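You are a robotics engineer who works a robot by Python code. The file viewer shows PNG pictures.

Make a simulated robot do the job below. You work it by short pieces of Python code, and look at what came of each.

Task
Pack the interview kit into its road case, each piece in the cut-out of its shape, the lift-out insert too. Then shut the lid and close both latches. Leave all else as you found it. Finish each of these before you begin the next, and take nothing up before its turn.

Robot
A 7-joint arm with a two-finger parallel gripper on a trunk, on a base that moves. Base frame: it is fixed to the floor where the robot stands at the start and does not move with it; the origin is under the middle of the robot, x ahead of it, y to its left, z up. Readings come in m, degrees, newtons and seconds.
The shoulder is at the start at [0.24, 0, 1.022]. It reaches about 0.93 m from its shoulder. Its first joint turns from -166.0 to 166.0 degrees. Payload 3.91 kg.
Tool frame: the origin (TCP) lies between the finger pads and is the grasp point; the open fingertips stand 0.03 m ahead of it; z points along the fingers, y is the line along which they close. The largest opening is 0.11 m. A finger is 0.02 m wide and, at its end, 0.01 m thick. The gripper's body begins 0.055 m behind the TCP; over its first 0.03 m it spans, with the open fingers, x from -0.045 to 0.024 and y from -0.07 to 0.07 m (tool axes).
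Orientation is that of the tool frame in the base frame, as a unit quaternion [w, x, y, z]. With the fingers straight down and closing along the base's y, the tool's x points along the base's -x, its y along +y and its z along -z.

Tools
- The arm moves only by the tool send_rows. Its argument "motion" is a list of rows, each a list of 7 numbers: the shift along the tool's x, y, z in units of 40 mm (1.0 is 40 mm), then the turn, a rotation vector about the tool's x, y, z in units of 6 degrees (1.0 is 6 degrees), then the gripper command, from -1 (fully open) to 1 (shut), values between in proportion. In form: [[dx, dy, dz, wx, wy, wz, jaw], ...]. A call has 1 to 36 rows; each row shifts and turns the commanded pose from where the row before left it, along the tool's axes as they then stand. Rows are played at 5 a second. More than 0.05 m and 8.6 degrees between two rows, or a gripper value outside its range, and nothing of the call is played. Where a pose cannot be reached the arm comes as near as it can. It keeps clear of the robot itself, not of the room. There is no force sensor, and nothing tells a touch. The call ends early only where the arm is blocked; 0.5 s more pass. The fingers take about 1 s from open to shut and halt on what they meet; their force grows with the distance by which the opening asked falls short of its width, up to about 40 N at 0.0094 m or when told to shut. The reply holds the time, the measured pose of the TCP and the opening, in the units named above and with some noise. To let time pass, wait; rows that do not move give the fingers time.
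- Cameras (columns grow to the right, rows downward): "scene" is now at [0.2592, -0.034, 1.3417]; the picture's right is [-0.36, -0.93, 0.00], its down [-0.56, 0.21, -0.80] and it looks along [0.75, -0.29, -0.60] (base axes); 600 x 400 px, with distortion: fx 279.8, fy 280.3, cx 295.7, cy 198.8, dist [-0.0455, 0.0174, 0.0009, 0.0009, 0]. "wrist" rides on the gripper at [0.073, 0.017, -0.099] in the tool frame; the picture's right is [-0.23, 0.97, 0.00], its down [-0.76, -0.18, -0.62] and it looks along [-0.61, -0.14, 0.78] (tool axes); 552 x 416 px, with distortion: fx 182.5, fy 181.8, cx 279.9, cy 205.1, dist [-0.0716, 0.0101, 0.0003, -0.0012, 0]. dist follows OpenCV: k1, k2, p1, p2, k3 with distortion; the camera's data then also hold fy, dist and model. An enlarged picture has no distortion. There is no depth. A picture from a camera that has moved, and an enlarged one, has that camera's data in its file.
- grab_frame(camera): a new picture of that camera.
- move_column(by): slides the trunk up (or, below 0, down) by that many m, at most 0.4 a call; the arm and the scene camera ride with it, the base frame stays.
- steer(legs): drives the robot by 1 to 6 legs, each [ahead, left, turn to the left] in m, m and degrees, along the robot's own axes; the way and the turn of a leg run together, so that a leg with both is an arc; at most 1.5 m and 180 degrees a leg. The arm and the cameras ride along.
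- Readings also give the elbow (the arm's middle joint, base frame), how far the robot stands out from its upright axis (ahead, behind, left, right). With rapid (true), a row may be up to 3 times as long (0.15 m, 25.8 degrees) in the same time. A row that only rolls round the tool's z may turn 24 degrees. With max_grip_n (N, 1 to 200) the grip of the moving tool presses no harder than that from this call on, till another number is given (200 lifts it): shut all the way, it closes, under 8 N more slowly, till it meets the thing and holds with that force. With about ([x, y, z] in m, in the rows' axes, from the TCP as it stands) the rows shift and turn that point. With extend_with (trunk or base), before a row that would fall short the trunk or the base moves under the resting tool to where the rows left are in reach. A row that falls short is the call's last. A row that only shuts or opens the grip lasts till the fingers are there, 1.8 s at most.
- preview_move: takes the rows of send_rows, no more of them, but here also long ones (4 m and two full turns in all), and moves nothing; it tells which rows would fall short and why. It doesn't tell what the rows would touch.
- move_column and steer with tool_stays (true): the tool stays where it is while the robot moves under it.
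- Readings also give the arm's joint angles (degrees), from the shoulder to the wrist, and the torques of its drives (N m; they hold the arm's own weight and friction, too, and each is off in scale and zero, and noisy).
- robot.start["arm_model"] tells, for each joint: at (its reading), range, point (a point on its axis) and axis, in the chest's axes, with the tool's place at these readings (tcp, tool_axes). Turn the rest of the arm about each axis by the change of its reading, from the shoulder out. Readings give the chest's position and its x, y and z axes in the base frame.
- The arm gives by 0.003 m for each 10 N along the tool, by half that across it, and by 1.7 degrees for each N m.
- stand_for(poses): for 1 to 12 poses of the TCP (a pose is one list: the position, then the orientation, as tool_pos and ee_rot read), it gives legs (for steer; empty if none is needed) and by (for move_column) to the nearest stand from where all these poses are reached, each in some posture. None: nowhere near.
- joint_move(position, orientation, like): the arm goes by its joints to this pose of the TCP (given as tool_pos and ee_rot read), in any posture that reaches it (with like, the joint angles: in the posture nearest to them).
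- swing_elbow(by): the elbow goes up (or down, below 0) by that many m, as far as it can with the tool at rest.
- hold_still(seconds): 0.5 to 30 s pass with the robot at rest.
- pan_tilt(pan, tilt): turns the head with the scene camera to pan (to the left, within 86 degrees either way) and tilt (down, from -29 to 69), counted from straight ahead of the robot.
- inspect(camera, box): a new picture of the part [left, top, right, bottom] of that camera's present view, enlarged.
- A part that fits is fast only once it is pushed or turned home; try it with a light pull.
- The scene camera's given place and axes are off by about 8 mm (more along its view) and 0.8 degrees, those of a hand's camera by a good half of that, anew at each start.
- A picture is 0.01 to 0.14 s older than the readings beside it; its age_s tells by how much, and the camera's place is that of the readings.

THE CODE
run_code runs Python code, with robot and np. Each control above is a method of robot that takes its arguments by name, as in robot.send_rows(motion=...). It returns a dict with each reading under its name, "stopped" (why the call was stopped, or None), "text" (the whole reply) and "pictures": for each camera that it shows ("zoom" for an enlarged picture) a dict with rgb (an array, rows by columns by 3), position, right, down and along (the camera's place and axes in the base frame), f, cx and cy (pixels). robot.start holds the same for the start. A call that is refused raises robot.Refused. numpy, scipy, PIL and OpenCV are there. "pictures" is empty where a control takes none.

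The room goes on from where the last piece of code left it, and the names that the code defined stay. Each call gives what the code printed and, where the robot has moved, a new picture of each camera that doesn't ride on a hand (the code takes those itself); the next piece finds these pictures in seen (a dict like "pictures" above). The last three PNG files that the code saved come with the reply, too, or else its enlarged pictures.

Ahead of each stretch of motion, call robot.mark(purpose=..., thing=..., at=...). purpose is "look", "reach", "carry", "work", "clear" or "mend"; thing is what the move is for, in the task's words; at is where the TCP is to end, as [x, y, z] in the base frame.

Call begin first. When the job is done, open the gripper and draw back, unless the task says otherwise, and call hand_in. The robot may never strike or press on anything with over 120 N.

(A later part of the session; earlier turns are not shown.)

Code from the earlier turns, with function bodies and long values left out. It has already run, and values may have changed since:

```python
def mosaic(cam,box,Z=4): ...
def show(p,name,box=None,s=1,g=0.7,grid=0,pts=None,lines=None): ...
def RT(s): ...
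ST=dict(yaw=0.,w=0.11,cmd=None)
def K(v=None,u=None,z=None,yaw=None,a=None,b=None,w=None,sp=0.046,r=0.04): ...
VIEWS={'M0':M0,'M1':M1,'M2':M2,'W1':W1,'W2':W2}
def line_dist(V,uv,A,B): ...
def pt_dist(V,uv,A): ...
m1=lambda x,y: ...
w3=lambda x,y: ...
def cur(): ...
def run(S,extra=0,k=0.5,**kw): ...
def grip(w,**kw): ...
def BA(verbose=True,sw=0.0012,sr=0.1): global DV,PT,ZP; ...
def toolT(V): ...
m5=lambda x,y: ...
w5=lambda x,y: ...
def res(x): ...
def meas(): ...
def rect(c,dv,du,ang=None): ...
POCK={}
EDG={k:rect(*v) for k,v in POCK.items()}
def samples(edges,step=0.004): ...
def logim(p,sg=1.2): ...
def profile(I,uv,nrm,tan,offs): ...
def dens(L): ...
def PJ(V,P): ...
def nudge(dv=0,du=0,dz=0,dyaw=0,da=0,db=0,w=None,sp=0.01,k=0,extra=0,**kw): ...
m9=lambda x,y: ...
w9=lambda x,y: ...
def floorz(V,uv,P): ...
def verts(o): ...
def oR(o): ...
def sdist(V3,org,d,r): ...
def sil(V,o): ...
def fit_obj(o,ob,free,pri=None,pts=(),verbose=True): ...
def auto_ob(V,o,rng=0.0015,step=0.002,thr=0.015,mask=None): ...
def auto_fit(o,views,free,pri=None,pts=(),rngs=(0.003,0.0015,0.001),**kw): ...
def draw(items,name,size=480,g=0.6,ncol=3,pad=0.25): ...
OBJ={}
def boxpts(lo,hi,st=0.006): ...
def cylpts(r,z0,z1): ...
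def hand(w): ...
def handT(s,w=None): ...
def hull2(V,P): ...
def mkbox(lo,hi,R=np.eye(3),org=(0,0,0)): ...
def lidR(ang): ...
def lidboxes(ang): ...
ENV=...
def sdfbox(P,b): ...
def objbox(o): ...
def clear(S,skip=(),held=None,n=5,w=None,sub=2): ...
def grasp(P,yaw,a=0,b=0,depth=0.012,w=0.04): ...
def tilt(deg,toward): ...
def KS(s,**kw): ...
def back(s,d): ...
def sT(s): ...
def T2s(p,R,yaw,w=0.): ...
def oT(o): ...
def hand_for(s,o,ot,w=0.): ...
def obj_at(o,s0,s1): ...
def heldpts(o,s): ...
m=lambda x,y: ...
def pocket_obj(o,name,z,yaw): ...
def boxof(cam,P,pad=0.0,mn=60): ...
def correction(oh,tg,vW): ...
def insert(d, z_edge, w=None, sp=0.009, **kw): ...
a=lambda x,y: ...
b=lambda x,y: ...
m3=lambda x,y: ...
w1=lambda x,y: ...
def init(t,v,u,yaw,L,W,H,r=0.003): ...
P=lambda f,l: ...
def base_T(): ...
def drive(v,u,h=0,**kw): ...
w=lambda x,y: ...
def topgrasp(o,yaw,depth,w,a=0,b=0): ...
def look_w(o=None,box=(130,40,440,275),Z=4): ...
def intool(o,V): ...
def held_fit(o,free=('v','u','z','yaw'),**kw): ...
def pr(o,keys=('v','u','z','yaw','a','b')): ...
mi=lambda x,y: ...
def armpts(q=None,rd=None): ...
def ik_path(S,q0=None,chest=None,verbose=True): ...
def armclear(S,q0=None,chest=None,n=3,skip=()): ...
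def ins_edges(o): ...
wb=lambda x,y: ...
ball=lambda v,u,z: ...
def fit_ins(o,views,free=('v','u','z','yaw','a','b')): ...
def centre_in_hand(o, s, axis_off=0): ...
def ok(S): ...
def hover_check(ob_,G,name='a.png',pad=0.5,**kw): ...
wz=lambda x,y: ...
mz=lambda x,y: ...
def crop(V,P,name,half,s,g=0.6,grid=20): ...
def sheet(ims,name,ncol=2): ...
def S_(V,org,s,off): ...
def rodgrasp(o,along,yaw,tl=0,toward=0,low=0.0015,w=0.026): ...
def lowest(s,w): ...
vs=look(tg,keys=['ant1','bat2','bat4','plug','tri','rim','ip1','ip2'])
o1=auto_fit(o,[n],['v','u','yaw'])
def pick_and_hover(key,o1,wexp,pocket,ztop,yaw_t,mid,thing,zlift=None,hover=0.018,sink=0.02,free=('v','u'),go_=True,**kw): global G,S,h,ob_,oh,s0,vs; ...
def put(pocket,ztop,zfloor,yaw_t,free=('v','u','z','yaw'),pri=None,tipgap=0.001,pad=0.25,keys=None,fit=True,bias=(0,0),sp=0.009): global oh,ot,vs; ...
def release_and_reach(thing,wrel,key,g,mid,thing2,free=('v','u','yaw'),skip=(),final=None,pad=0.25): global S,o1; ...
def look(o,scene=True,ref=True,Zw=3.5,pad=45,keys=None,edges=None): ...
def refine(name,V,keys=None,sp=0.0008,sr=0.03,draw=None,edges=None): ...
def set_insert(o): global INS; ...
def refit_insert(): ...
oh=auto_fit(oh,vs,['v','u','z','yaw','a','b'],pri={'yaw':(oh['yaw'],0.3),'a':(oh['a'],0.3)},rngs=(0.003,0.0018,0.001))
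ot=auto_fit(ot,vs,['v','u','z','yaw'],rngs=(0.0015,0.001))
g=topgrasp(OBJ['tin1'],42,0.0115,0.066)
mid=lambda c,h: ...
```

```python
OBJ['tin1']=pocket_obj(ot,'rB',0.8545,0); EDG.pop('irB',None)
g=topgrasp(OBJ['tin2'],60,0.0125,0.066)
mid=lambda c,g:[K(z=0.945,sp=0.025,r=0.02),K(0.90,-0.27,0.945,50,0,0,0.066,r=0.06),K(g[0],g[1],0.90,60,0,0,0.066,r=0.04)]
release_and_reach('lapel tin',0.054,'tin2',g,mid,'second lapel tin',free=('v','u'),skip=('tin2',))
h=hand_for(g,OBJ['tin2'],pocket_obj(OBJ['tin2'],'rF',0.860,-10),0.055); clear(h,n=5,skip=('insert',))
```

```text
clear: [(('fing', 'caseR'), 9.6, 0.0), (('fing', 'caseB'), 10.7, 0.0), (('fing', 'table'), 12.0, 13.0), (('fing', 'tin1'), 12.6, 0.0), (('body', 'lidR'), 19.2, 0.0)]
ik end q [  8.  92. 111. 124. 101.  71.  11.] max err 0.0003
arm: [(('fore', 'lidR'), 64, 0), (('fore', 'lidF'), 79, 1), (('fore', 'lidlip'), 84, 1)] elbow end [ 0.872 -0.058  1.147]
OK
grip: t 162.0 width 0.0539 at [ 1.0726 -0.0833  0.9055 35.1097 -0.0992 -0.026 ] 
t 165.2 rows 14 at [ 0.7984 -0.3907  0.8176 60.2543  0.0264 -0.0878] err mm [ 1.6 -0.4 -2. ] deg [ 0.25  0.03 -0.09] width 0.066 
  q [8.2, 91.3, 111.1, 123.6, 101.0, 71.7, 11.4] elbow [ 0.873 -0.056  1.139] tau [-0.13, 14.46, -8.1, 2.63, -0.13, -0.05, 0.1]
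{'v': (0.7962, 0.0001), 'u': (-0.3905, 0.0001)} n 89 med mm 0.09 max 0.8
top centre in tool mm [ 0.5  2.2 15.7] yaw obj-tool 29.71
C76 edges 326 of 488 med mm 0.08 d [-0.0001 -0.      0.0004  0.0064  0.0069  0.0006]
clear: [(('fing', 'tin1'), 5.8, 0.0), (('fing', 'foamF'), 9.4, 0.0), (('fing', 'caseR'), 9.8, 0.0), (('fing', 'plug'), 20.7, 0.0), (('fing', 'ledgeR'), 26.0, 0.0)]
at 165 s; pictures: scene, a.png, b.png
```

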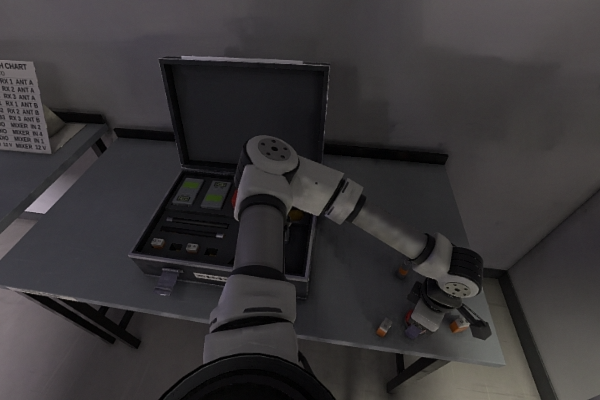

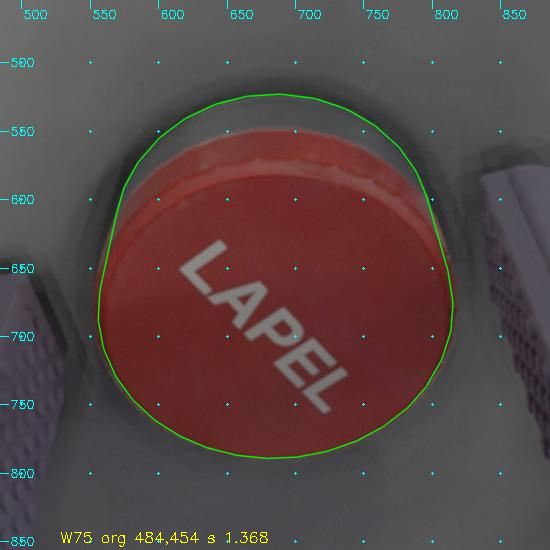

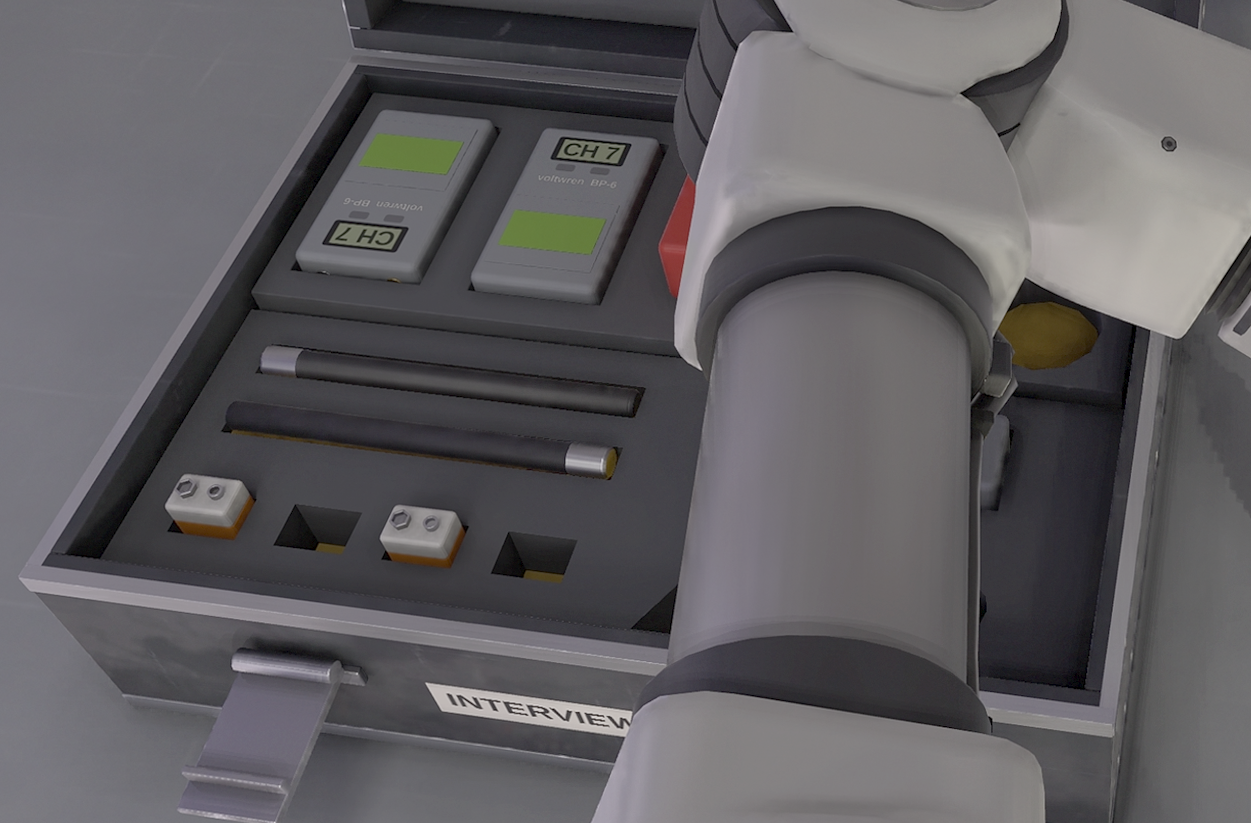

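```python
R_=RT(ST['m']); d=R_[:,1]*0.002
nudge(d[0],d[1],0.003,w=0.056)
mid=lambda c,h:[K(c[0]+0.01,c[1]+0.005,0.93,sp=0.035,r=0.05),K(0.93,-0.19,0.955,54,0,0,r=0.05),K(h[0]-0.002,h[1]-0.002,0.953,h[3],0,0,r=0.015)]
pick_and_hover('tin2',o1,0.0485,'rF',0.8716,-10,mid,'second lapel tin',hover=0.018,sink=0.012,pad=0.5)
```

```text
t 166.0 rows 1 at [ 0.7967 -0.3912  0.8216 60.2508 -0.0038 -0.1008] err mm [ 0.8 -1.7 -0. ] deg [ 0.12 -0.02 -0.06] width 0.0559 
  q [8.1, 91.6, 110.7, 124.1, 100.7, 72.0, 11.2] elbow [ 0.871 -0.056  1.143] tau [1.33, 14.91, -7.86, 2.13, -0.2, 0.08, 0.01]
grip: t 167.2 width 0.0479 at [ 0.7967 -0.3913  0.8217 60.2488 -0.0131 -0.1029] 
{'v': (0.7964, 0.0001), 'u': (-0.3915, 0.0001)} n 88 med mm 0.15 max 0.8
top centre in tool mm [ 0.  -0.3 19.7] yaw obj-tool 29.72
hover [ 1.0091 -0.0813  0.9338 50.2752 -0.0135 -0.0433  0.    ]
clear: [(('held', 'table'), 15.4, 0.0), (('held', 'caseR'), 15.7, 12.0), (('held', 'tin1'), 16.8, 12.0), (('held', 'insert'), 17.6, 12.0), (('fing', 'caseR'), 24.7, 12.0)]
ik end q [-33.  98.  97. 105.  84.  81.  83.] max err 0.0002
arm: [(('fore', 'lidR'), 130, 13), (('fore', 'lidF'), 139, 12), (('fore', 'lidlip'), 141, 12)] elbow end [0.739 0.153 1.193]
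OK
t 170.3 rows 13 at [ 1.009  -0.0818  0.9338 50.3793 -0.0157  0.1621] err mm [-0.1 -0.5 -0. ] deg [ 0.1  -0.    0.21] width 0.0479 
  q [-32.7, 97.7, 96.8, 105.0, 84.1, 81.6, 83.2] elbow [0.739 0.152 1.188] tau [1.07, 16.43, -9.1, 0.19, -0.17, 0.03, 0.03]
W78 edges 205 of 223 med mm 0.08 d [ 0.0011  0.0002  0.0013 -0.0173  0.0008  0.053 ]
M78 edges 118 of 155 med mm 0.02 d [-0.     -0.0001 -0.      0.0034 -0.0005 -0.0006]
{'v': 1.0089, 'u': -0.0815, 'z': 0.8891, 'yaw': -9.8799, 'a': 0.0815, 'b': 0.2777}
[ 1.0093 -0.0815  0.8716]
at 170 s; pictures: scene, a.png
```

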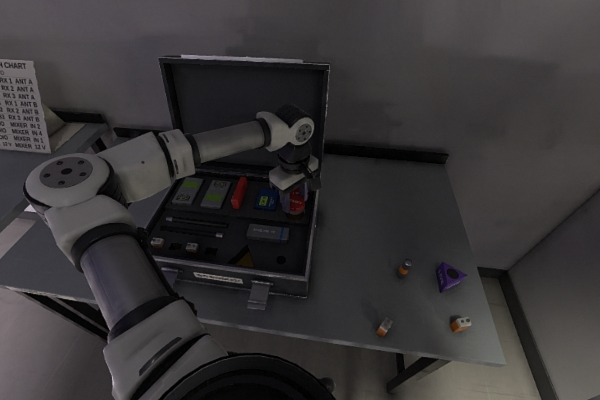

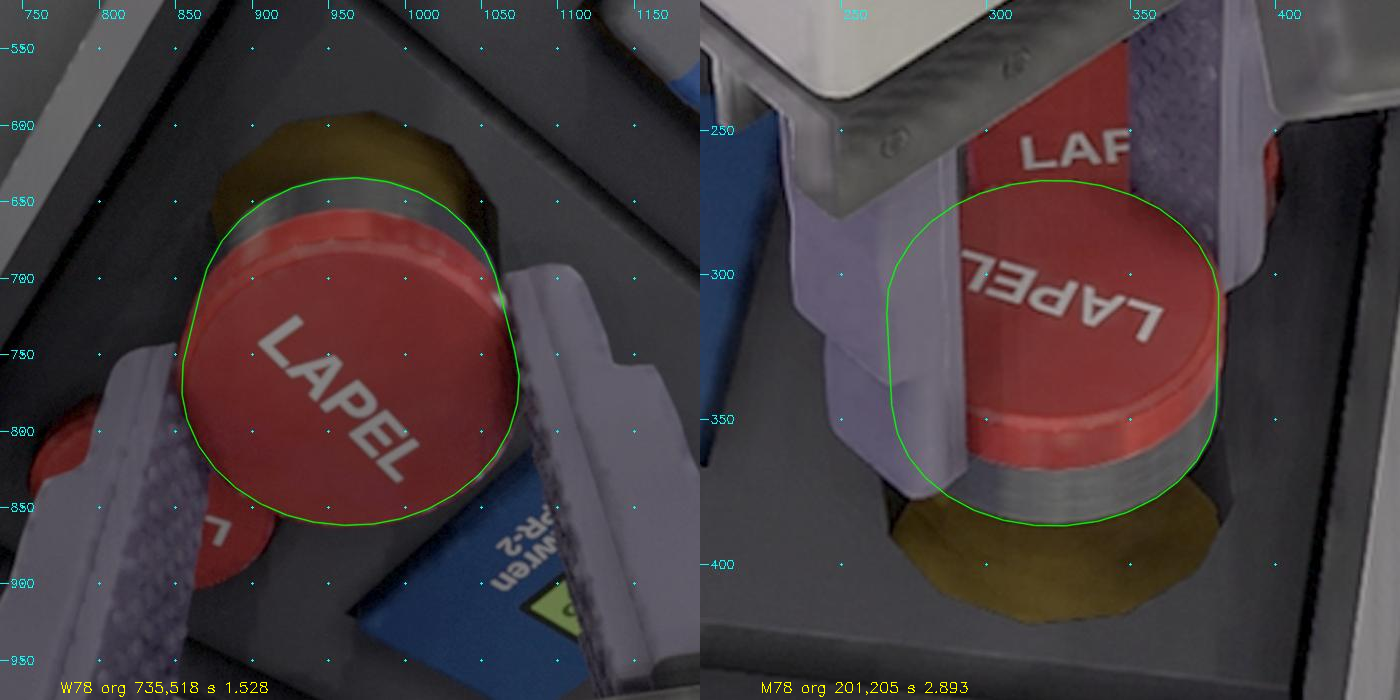

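```python
refit_insert(); print(POCK['rF'])
put('rF',0.8716,0.8545,oh['yaw'],free=('v','u','z'),pri={'z':(oh['z'],0.001)},tipgap=0.0025)
```

```text
W78 edges 192 of 199 med mm 0.08 d [ 0.0011  0.0002  0.0013 -0.0152  0.0006  0.0514]
M78 edges 103 of 131 med mm 0.01 d [ 0.     -0.     -0.      0.0032  0.0002  0.0009]
{'v': 1.0416, 'u': 0.076, 'z': 0.8456, 'yaw': -0.3328, 'a': 0.0, 'b': 0.0}
n 376 med 0.55
W78 edges 208 of 223 med mm 0.08 d [ 0.0011  0.0002  0.0013 -0.0166 -0.      0.0548]
M78 edges 123 of 155 med mm 0.0 d [ 0.     -0.     -0.      0.003   0.0016  0.0017]
(array([ 1.0081, -0.082 ,  0.8716]), np.float64(0.0532682669756644), np.float64(0.0532682669756644))
{'v': (1.0081, 0.0001), 'u': (-0.082, 0.0001), 'z': (0.8906, 0.0001)} n 159 med mm 0.18 max 1.0
tip above bottom 0.0126 drop 0.007
delta mm [ -0.2   0.1 -29.1] deg [-0.   -0.08 -0.28]
t 171.5 rows 4 at [ 1.0079 -0.0828  0.905  50.3826  0.1317 -0.419 ] err mm [-0.9 -1.3  0.3] deg [ 0.06  0.23 -0.2 ] width 0.0479 
  q [-32.3, 95.8, 99.5, 105.4, 87.3, 79.2, 82.2] elbow [0.741 0.152 1.172] tau [0.93, 16.34, -9.48, 0.73, -0.35, -0.18, 0.05]
W79 edges 123 of 136 med mm 0.05 d [-0.0001  0.0004 -0.      0.0001  0.0147  0.0063]
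M79 edges 151 of 178 med mm 0.09 d [-0.     -0.     -0.      0.0022 -0.0014  0.0009]
{'v': 1.0083, 'u': -0.0835, 'z': 0.8621, 'yaw': -9.8624, 'a': 0.1368, 'b': -0.3377}
pocket [ 1.0081 -0.082   0.8716] z aim 0.8615 dtau -0.09
at 171 s; pictures: scene, a.png
```

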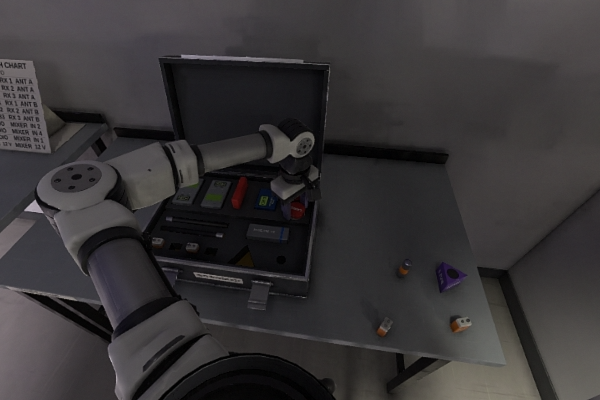

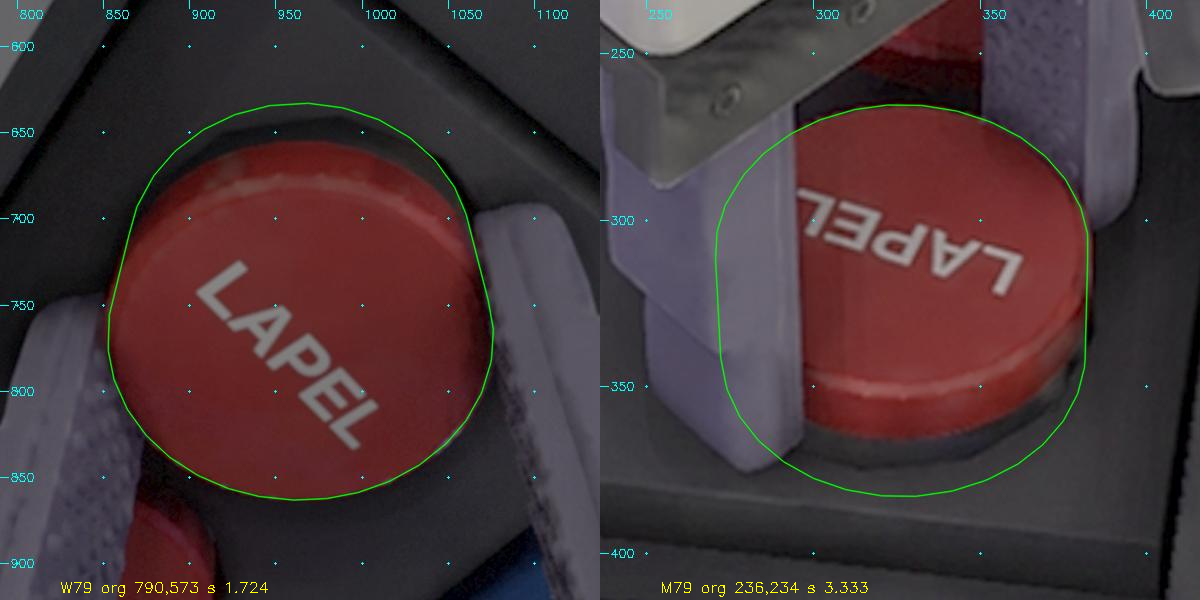

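```python
OBJ['tin2']=pocket_obj(ot,'rF',0.8545,0); EDG.pop('irF',None)
print('rim',np.round(EDG['rim'],4) if not isinstance(EDG['rim'],dict) else EDG['rim']); print('tri',np.round(EDG['tri'],4))
P=np.array([[0.815,-0.09,0.8828],[0.815,0.09,0.8828],[0.91,-0.09,0.8628],[0.91,0.09,0.8628]])
M=mosaic('scene',boxof('scene',P,6),Z=6); VIEWS['T1']=M; refine('T1',M); show(M,'a.png',None,2.4,g=0.6,grid=True)
```

```text
rim [[ 1.1169  0.281   0.8828]
 [ 1.1159 -0.1305  0.8828]
 [ 0.8245 -0.1297  0.8828]
 [ 0.826   0.2817  0.8828]
 [ 1.1169  0.281   0.8828]]
tri [[ 0.8996  0.0211  0.8628]
 [ 0.8416 -0.0124  0.8628]
 [ 0.8418  0.0545  0.8628]
 [ 0.8996  0.0211  0.8628]]
T1 edges 147 of 147 med mm 0.09 d [-0.0001 -0.0001  0.0001  0.002  -0.0008  0.0057]
at 171 s; pictures: a.png
```

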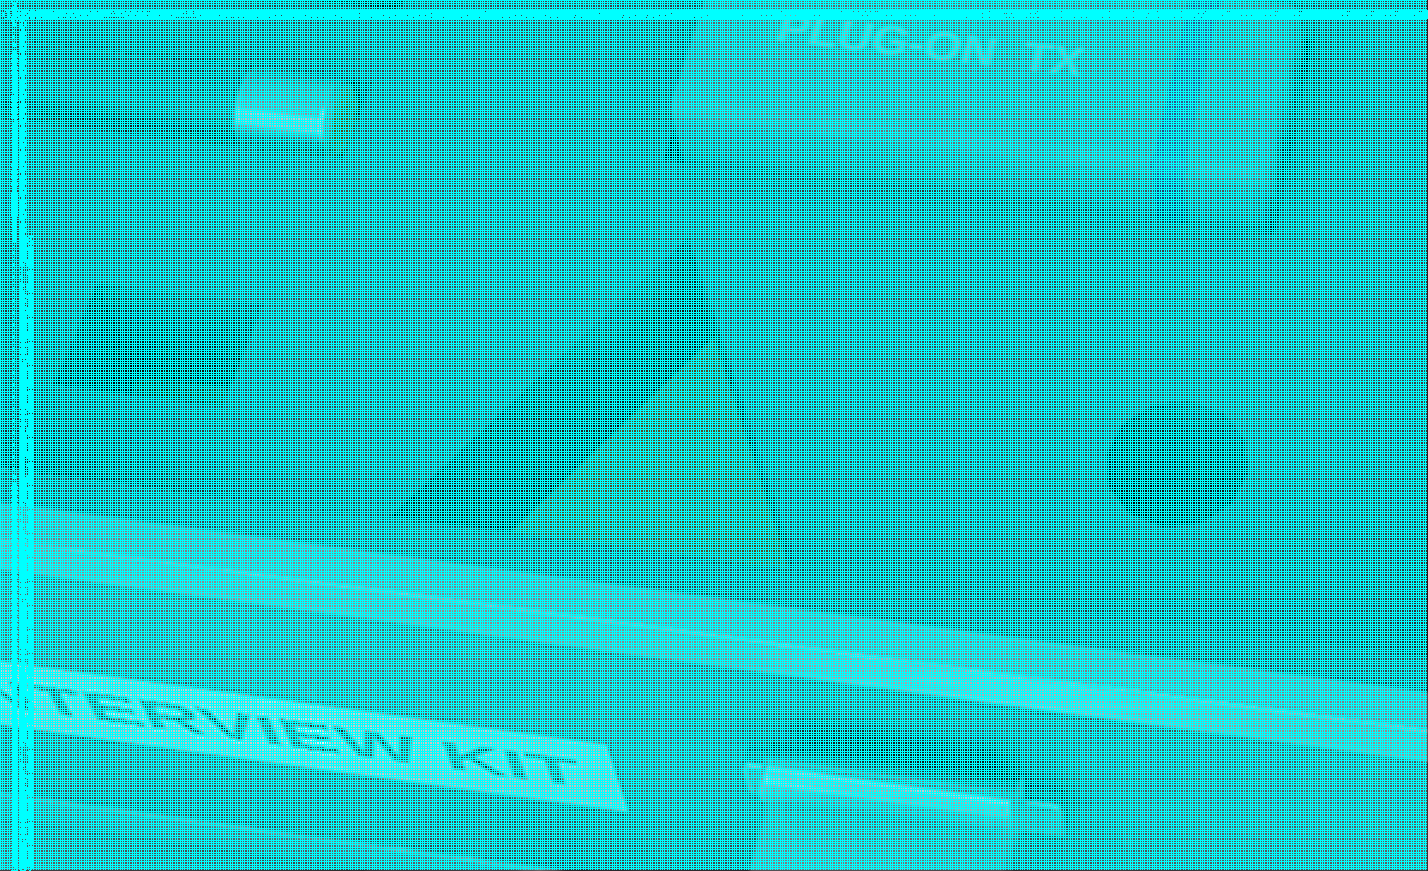

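```python
L=[PJ('T1',[[v,-0.06,0.8828],[v,-0.03,0.8828]]) for v in (0.818,0.825,0.830,0.835)]+[PJ('T1',EDG['tri'])]
show(M,'a.png',None,2.4,g=0.5,grid=50,lines=L)
print(VIEWS['W79']['rgb'].shape)
W=VIEWS['W79']; L=[PJ('W79',[[v,-0.10,0.8828],[v,-0.04,0.8828]]) for v in (0.818,0.825,0.830,0.835)]
show(W,'b.png',None,0.8,g=0.5,grid=100,lines=L)
```

```text
(1106, 1922, 3)
at 171 s; pictures: a.png, b.png
```

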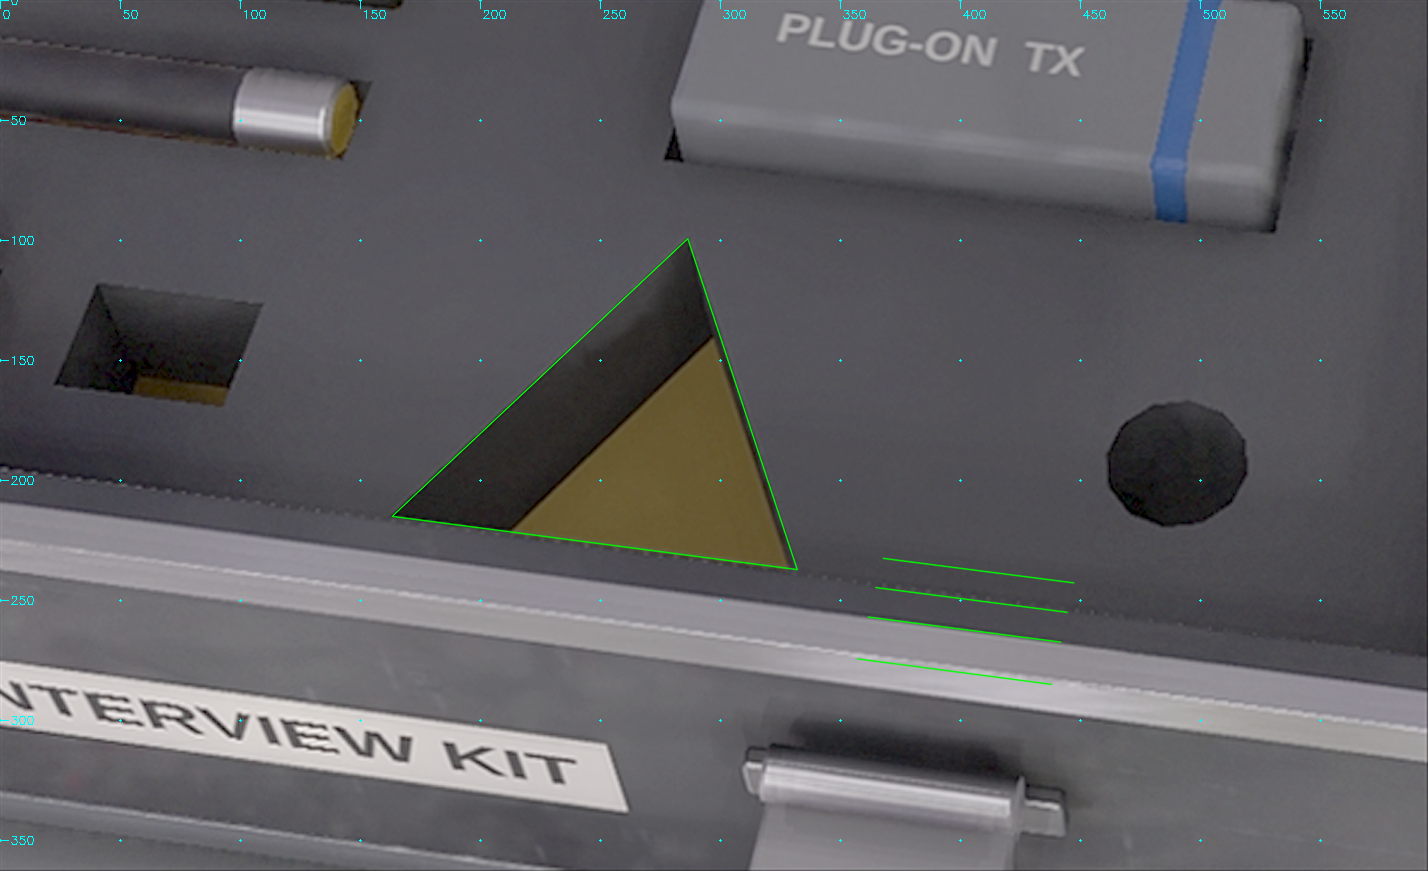

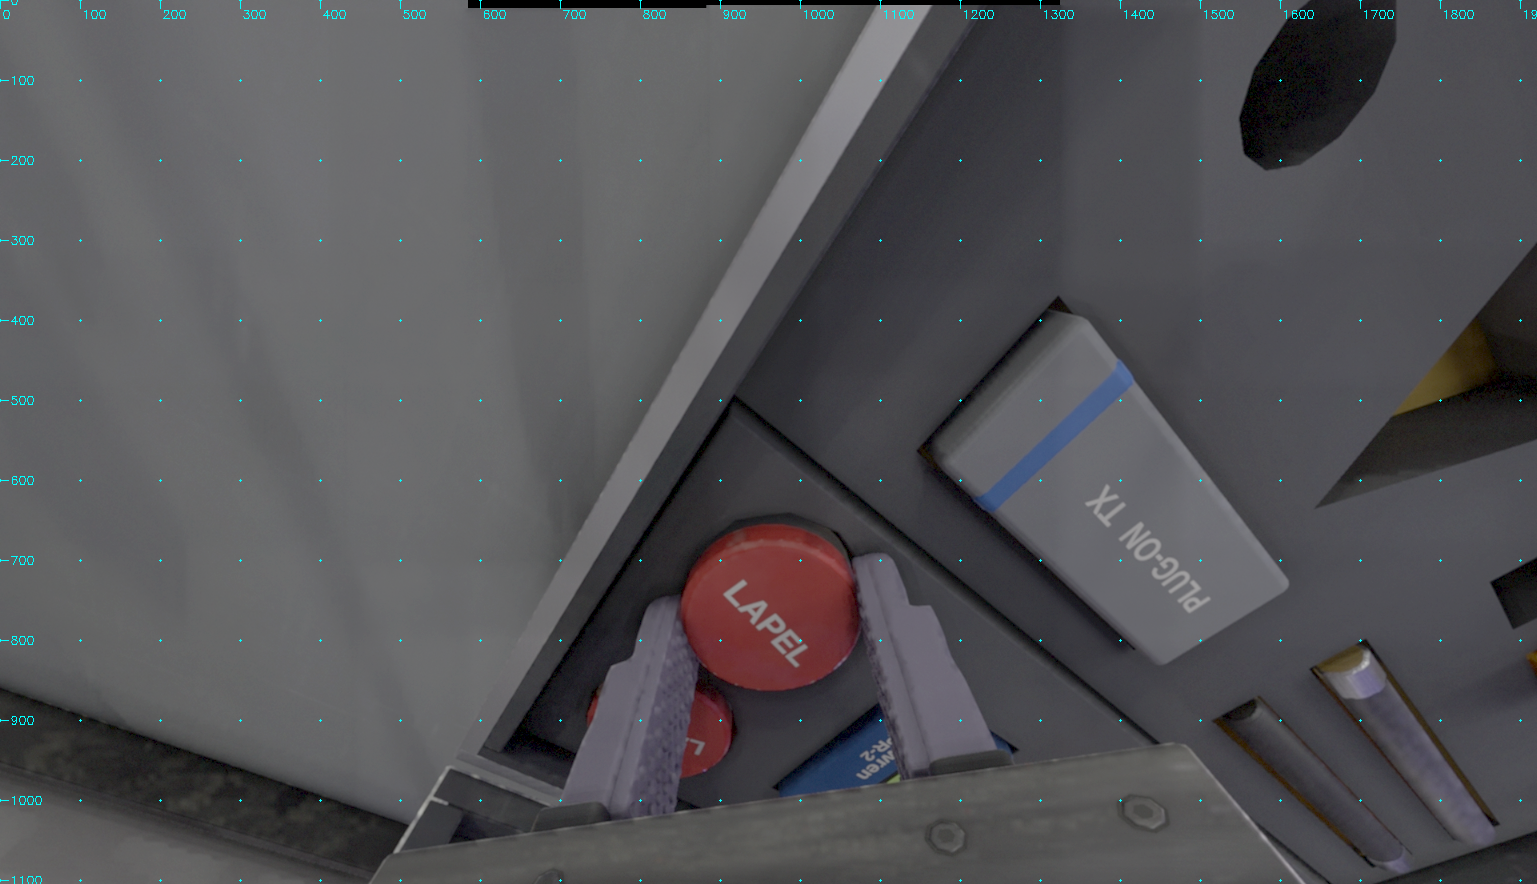

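```python
W=mosaic('wrist',[380,0,552,170],Z=6); VIEWS['T2']=W; refine('T2',W)
show(W,'a.png',None,0.6,g=0.45,grid=100,lines=[PJ('T2',EDG['tri'])])
print([k for k in VIEWS if k[0]=='W'][-14:])
for nm,V in (('b.png','W69'),):
    if V in VIEWS:
        q=PJ(V,EDG['tri']); print(V,q); c=q.mean(0); show(VIEWS[V],nm,[c[0]-300,c[1]-250,c[0]+300,c[1]+250],1.8,g=0.45,grid=100,lines=[q])
```

```text
T2 edges 66 of 66 med mm 0.07 d [-0.      0.0004  0.0001 -0.0027 -0.0019  0.0011]
['W63', 'W64', 'W65', 'W67', 'W68', 'W69', 'W70', 'W72', 'W73', 'W74', 'W75', 'W77', 'W78', 'W79']
W69 [[1129.3167  870.189 ]
 [1379.2929  719.731 ]
 [1339.7374  919.2363]
 [1129.3167  870.189 ]]
at 171 s; pictures: a.png, b.png
```

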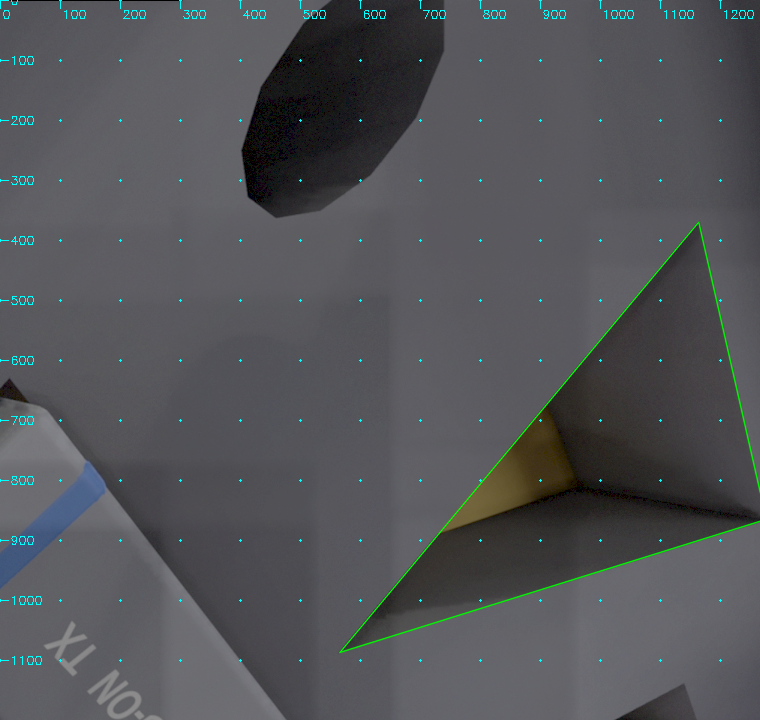

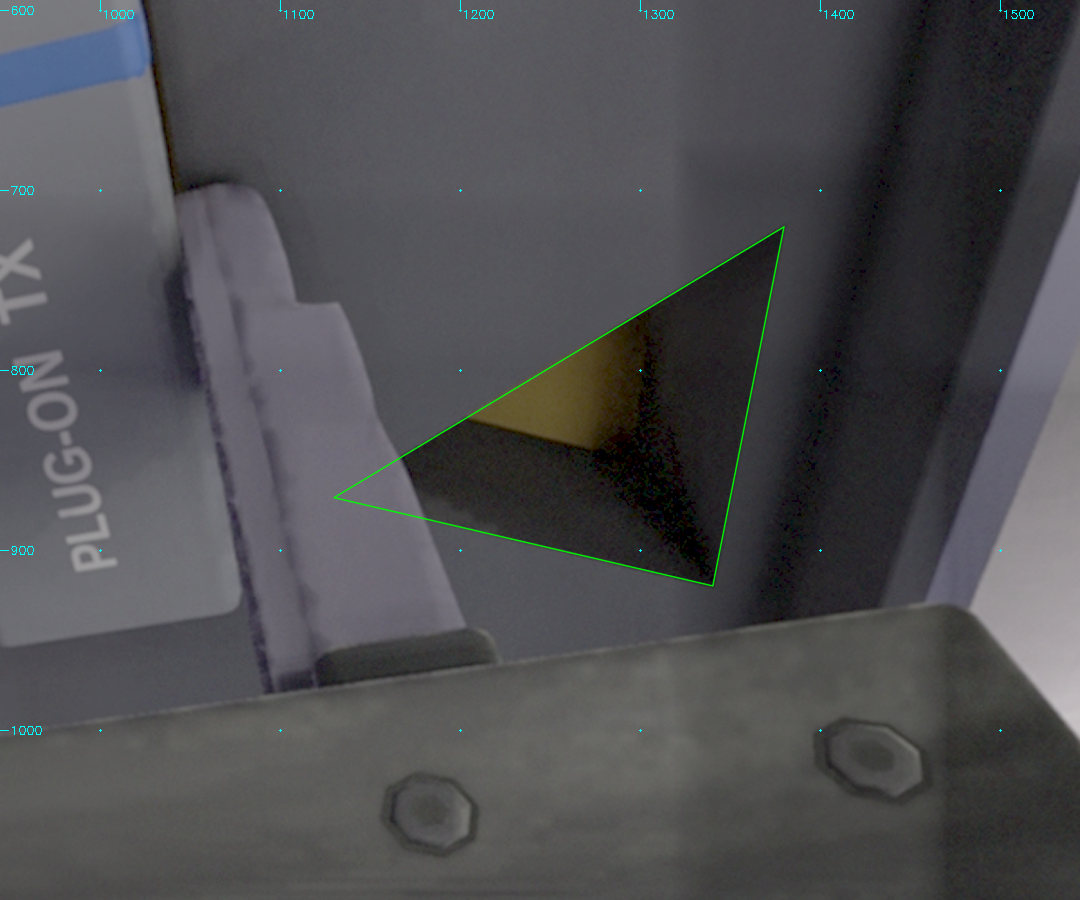

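```python
ENV['caseF']=(np.array([0.824,0.075,0.8303]),np.array([0.006,0.213,0.0527]),np.eye(3))
POCK['tri']=(np.array([0.861,0.0211,0.8628]),0.058,0.0669)
g=topgrasp(OBJ['xlr'],65,0.016,0.042)
mid=lambda c,g:[K(z=0.94,sp=0.025,r=0.02),K(g[0],g[1],0.93,65,0,0,0.042,r=0.03)]
release_and_reach('second lapel tin',0.054,'xlr',g,mid,'XLR adapter',free=('v','u'),skip=())
```

```text
clear: [(('fing', 'xlr'), 8.9, 9.0), (('fing', 'tin2'), 11.7, 0.0), (('fing', 'caseR'), 13.7, 0.0), (('fing', 'tin1'), 13.9, 0.0), (('fing', 'insert'), 18.7, 0.0)]
ik end q [  2.  93. 104. 111.  92.  76.  27.] max err 0.0002
arm: [(('fore', 'lidR'), 124, 0), (('fore', 'lidF'), 142, 1), (('fore', 'lidlip'), 146, 1)] elbow end [ 0.863 -0.022  1.156]
OK
grip: t 172.0 width 0.0539 at [ 1.0083 -0.083   0.9051 50.3359  0.0311 -0.3793] 
t 174.6 rows 11 at [ 0.9127 -0.3692  0.8596 65.0544 -0.0609  0.077 ] err mm [-1.1 -1.1  0.2] deg [ 0.05 -0.06  0.08] width 0.0422 
  q [2.4, 93.6, 104.4, 110.4, 91.6, 75.2, 27.5] elbow [ 0.861 -0.024  1.156] tau [0.37, 16.54, -8.93, 1.46, -0.13, -0.08, 0.01]
{'v': (0.9124, 0.0001), 'u': (-0.368, 0.0001)} n 61 med mm 0.27 max 0.8
top centre in tool mm [-0.8  0.2 14.6] yaw obj-tool 24.89
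C81 edges 325 of 464 med mm 0.09 d [-0.0002 -0.      0.0005  0.0017  0.0076  0.006 ]
at 175 s; pictures: scene, a.png, b.png
```

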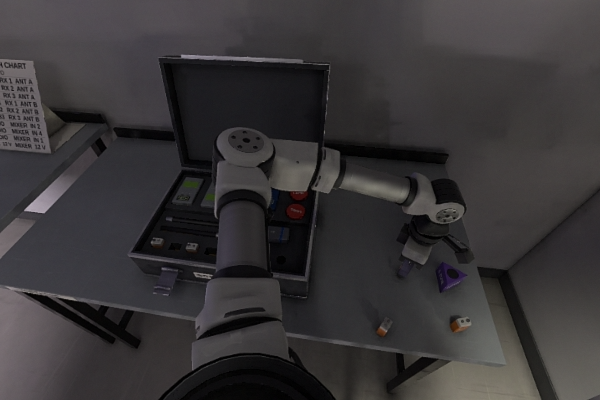

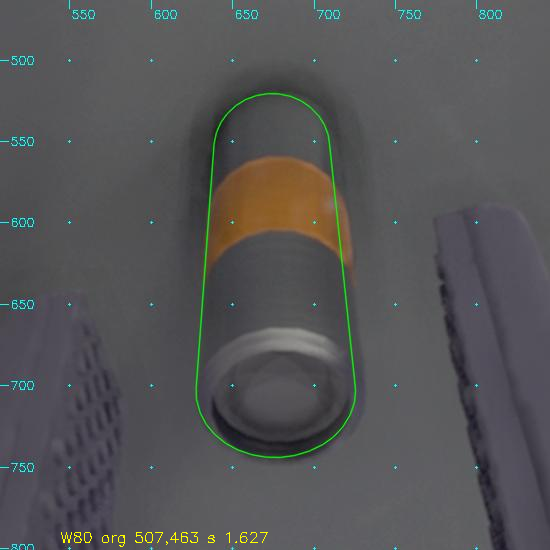

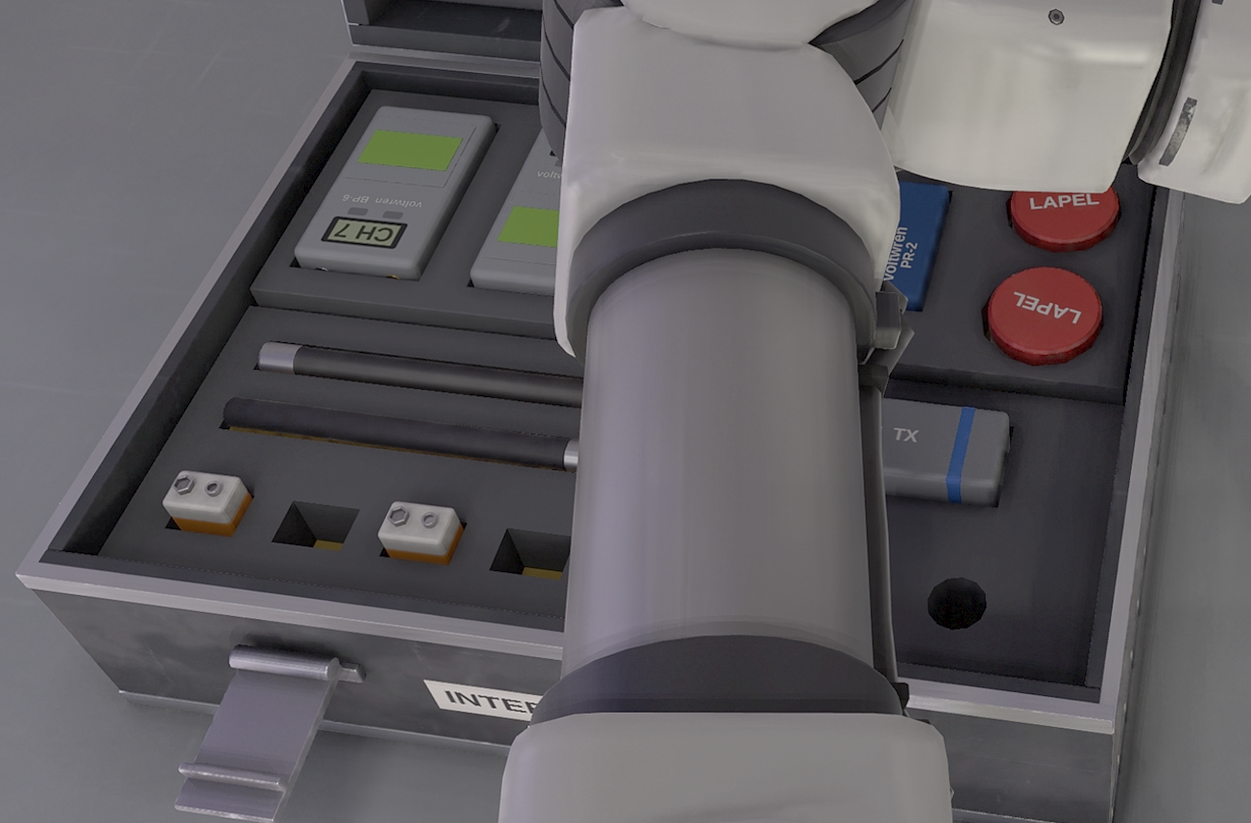

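```python
mid=lambda c,h:[K(c[0]-0.003,c[1]+0.005,0.99,sp=0.035,r=0.06),K(h[0],h[1],0.995,h[3],0,0,r=0.02)]
pick_and_hover('xlr',o1,0.0185,'round',0.8628,0,mid,'XLR adapter',hover=0.018,sink=0.04,pad=0.35)
```

```text
grip: t 175.4 width 0.0182 at [ 0.9125 -0.3693  0.8598 65.0488 -0.0704  0.0656] 
{'v': (0.9134, 0.0001), 'u': (-0.3677, 0.0001)} n 70 med mm 0.25 max 1.1
top centre in tool mm [-1.5 -0.7 14.7] yaw obj-tool 24.9
hover [ 0.8674 -0.0699  0.9633 65.1031  0.0207  0.1174  0.    ]
clear: [(('held', 'table'), 15.5, 0.0), (('held', 'foamF'), 18.0, 11.0), (('held', 'caseR'), 28.3, 8.0), (('held', 'caseF'), 29.4, 11.0), (('held', 'plug'), 38.1, 11.0)]
ik end q [-51.  99.  90. 132.  83.  84.  59.] max err 0.0
arm: [(('elbow', 'caseR'), 169, 0), (('elbow', 'caseF'), 180, 0), (('fore', 'caseR'), 187, 0)] elbow end [0.637 0.207 1.201]
OK
t 178.2 rows 12 at [ 0.869  -0.0687  0.9636 64.95   -0.1858  0.1207] err mm [1.6 1.1 0.3] deg [-0.15 -0.21  0.  ] width 0.0182 
  q [-51.2, 98.7, 89.6, 132.0, 83.2, 84.5, 59.6] elbow [0.636 0.208 1.202] tau [1.23, 13.91, -7.81, 0.48, -0.24, 0.05, -0.05]
W83 edges 221 of 236 med mm 0.08 d [ 0.0004  0.0002 -0.0005 -0.0042 -0.0339  0.0359]
M83 edges 150 of 167 med mm 0.09 d [-0.     -0.0001  0.0001  0.0031  0.0022  0.0037]
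{'v': 0.8707, 'u': -0.0682, 'z': 0.8813, 'yaw': -0.0943, 'a': -0.1562, 'b': 0.0165}
[ 0.8687 -0.0688  0.8628]
at 178 s; pictures: scene, a.png
```

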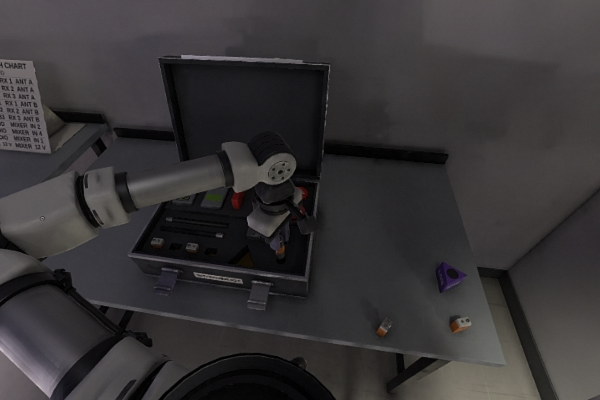

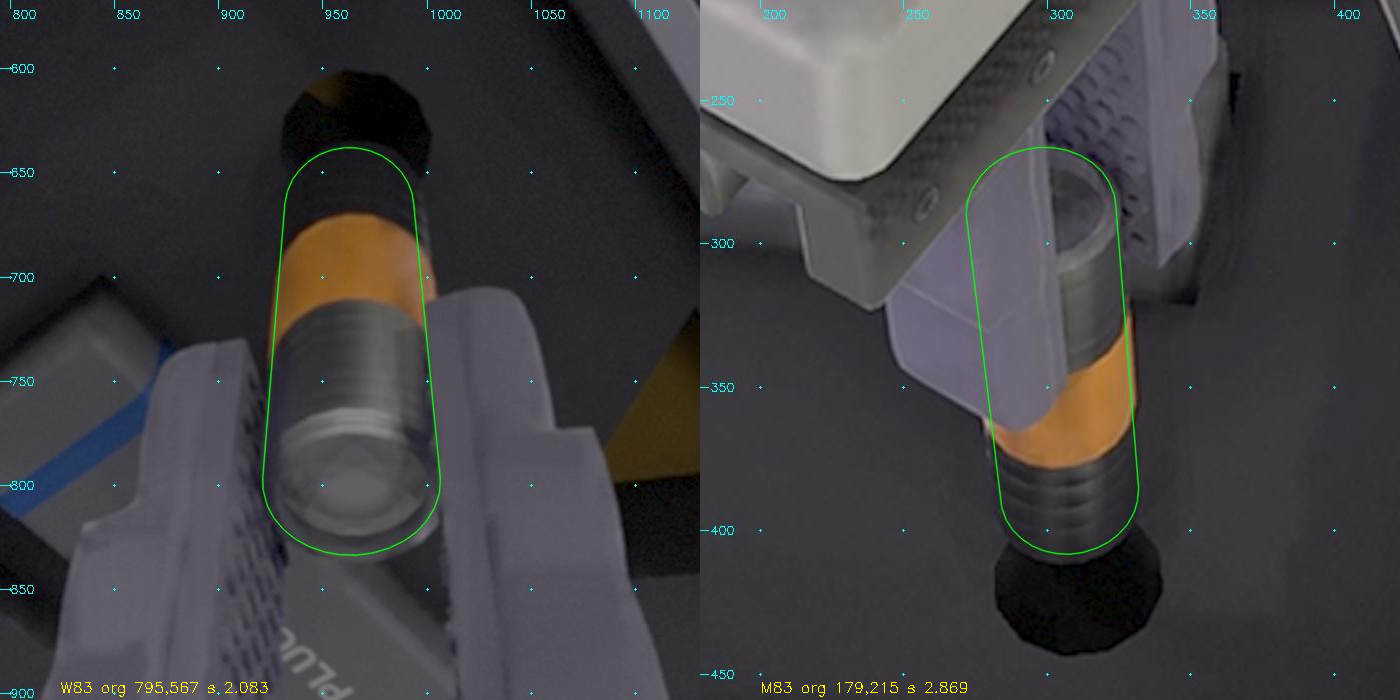

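```python
oh2=auto_fit(dict(oh,L=0.0197),vs,['v','u','z','L','a','b'],pri={'a':(oh['a'],0.5),'b':(oh['b'],0.5),'z':(oh['z'],0.001)},rngs=(0.0015,0.001))
draw([(v,oh2) for v in vs],'a.png',size=600,pad=0.2,g=0.45)
E=np.array(EDG['round']); L=[PJ(vs[0],E)]+[PJ(vs[0],E+[0,0,z-0.8628]) for z in (0.825,0.815)]
show(VIEWS[vs[0]],'b.png',[900,540,1030,690],6,g=0.35,lines=L)
```

```text
{'v': (0.8699, 0.0001), 'u': (-0.0681, 0.0001), 'z': (0.8806, 0.0002), 'L': (0.0193, 0.0001), 'a': (-0.2617, 0.1154), 'b': (1.4325, 0.1367)} n 133 med mm 0.24 max 1.0
at 178 s; pictures: a.png, b.png
```

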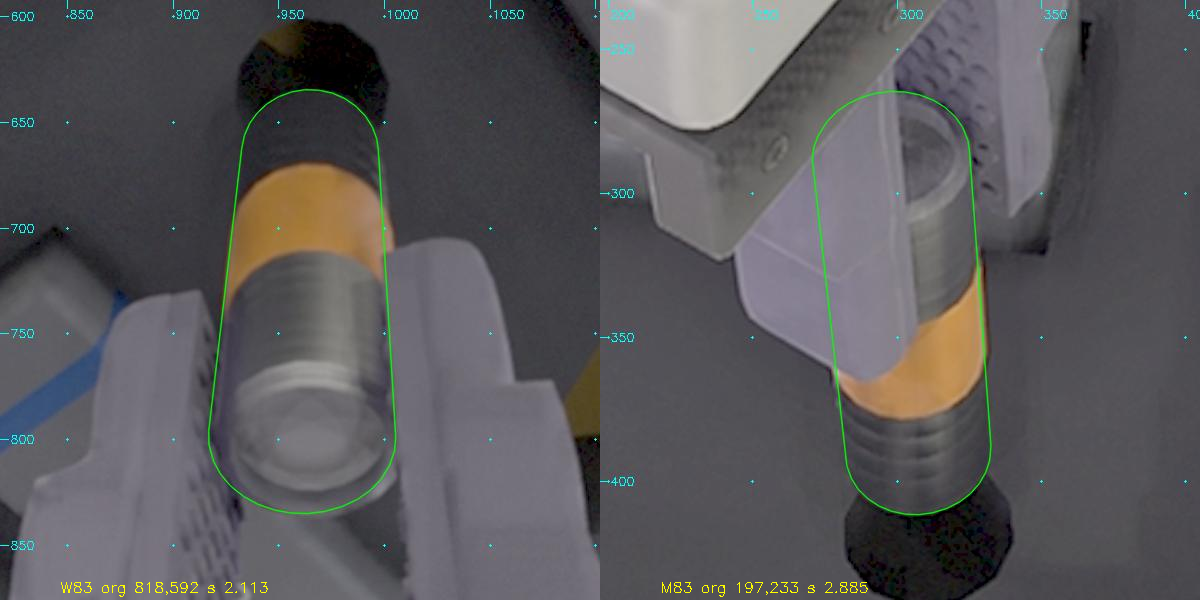

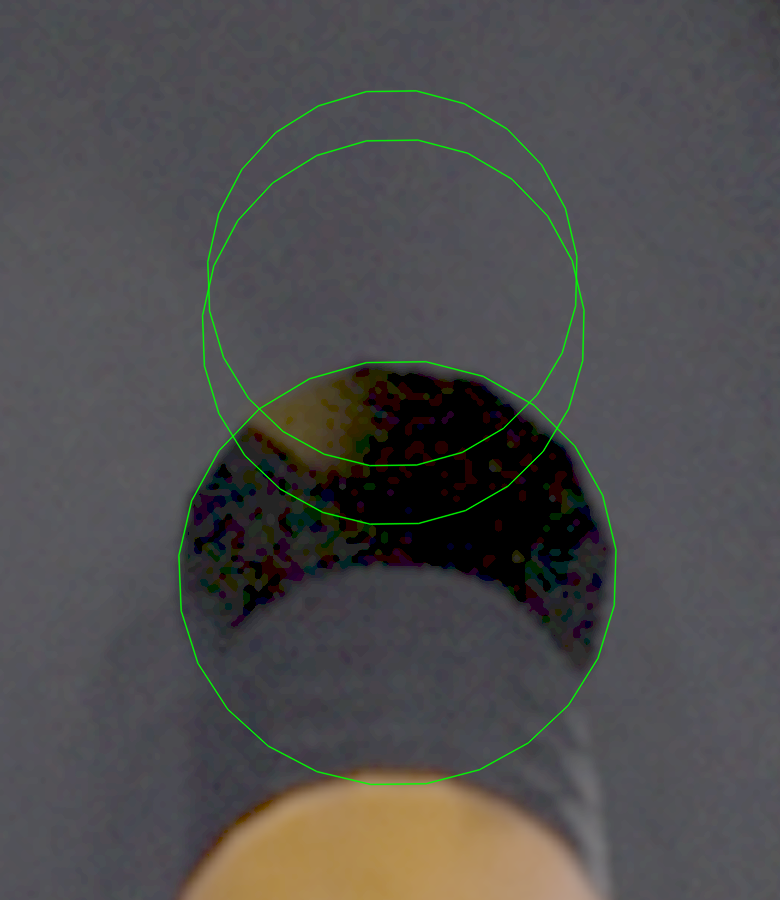

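```python
oh=dict(oh,v=0.8701,u=-0.0681,z=0.8808,L=0.0195)
put('round',0.8628,0.8205,oh['yaw'],fit=False,tipgap=0.0028,sp=0.011)
```

```text
tip above bottom 0.053 drop 0.0003
delta mm [ -1.5  -0.9 -60. ] deg [ 0.    0.16 -0.02]
t 180.0 rows 7 at [ 0.8667 -0.0706  0.9036 64.9811 -0.0661 -0.0444] err mm [-0.  -0.4  0.1] deg [-0.05 -0.14 -0.15] width 0.0182 
  q [-50.1, 95.0, 98.5, 132.3, 92.0, 80.3, 58.1] elbow [0.644 0.208 1.172] tau [1.19, 12.89, -7.49, 1.82, -0.39, 0.1, 0.07]
W84 edges 158 of 167 med mm 0.08 d [-0.0001  0.001   0.0005  0.0002 -0.0222  0.0525]
M84 edges 132 of 150 med mm 0.08 d [-0.0001 -0.      0.0001  0.0031 -0.0004  0.0031]
{'v': 0.8681, 'u': -0.0695, 'z': 0.8212, 'yaw': -0.0381, 'a': -0.0556, 'b': -0.1203}
pocket [ 0.8687 -0.0688  0.8628] z aim 0.8208 dtau -1.02
at 180 s; pictures: scene, a.png
```

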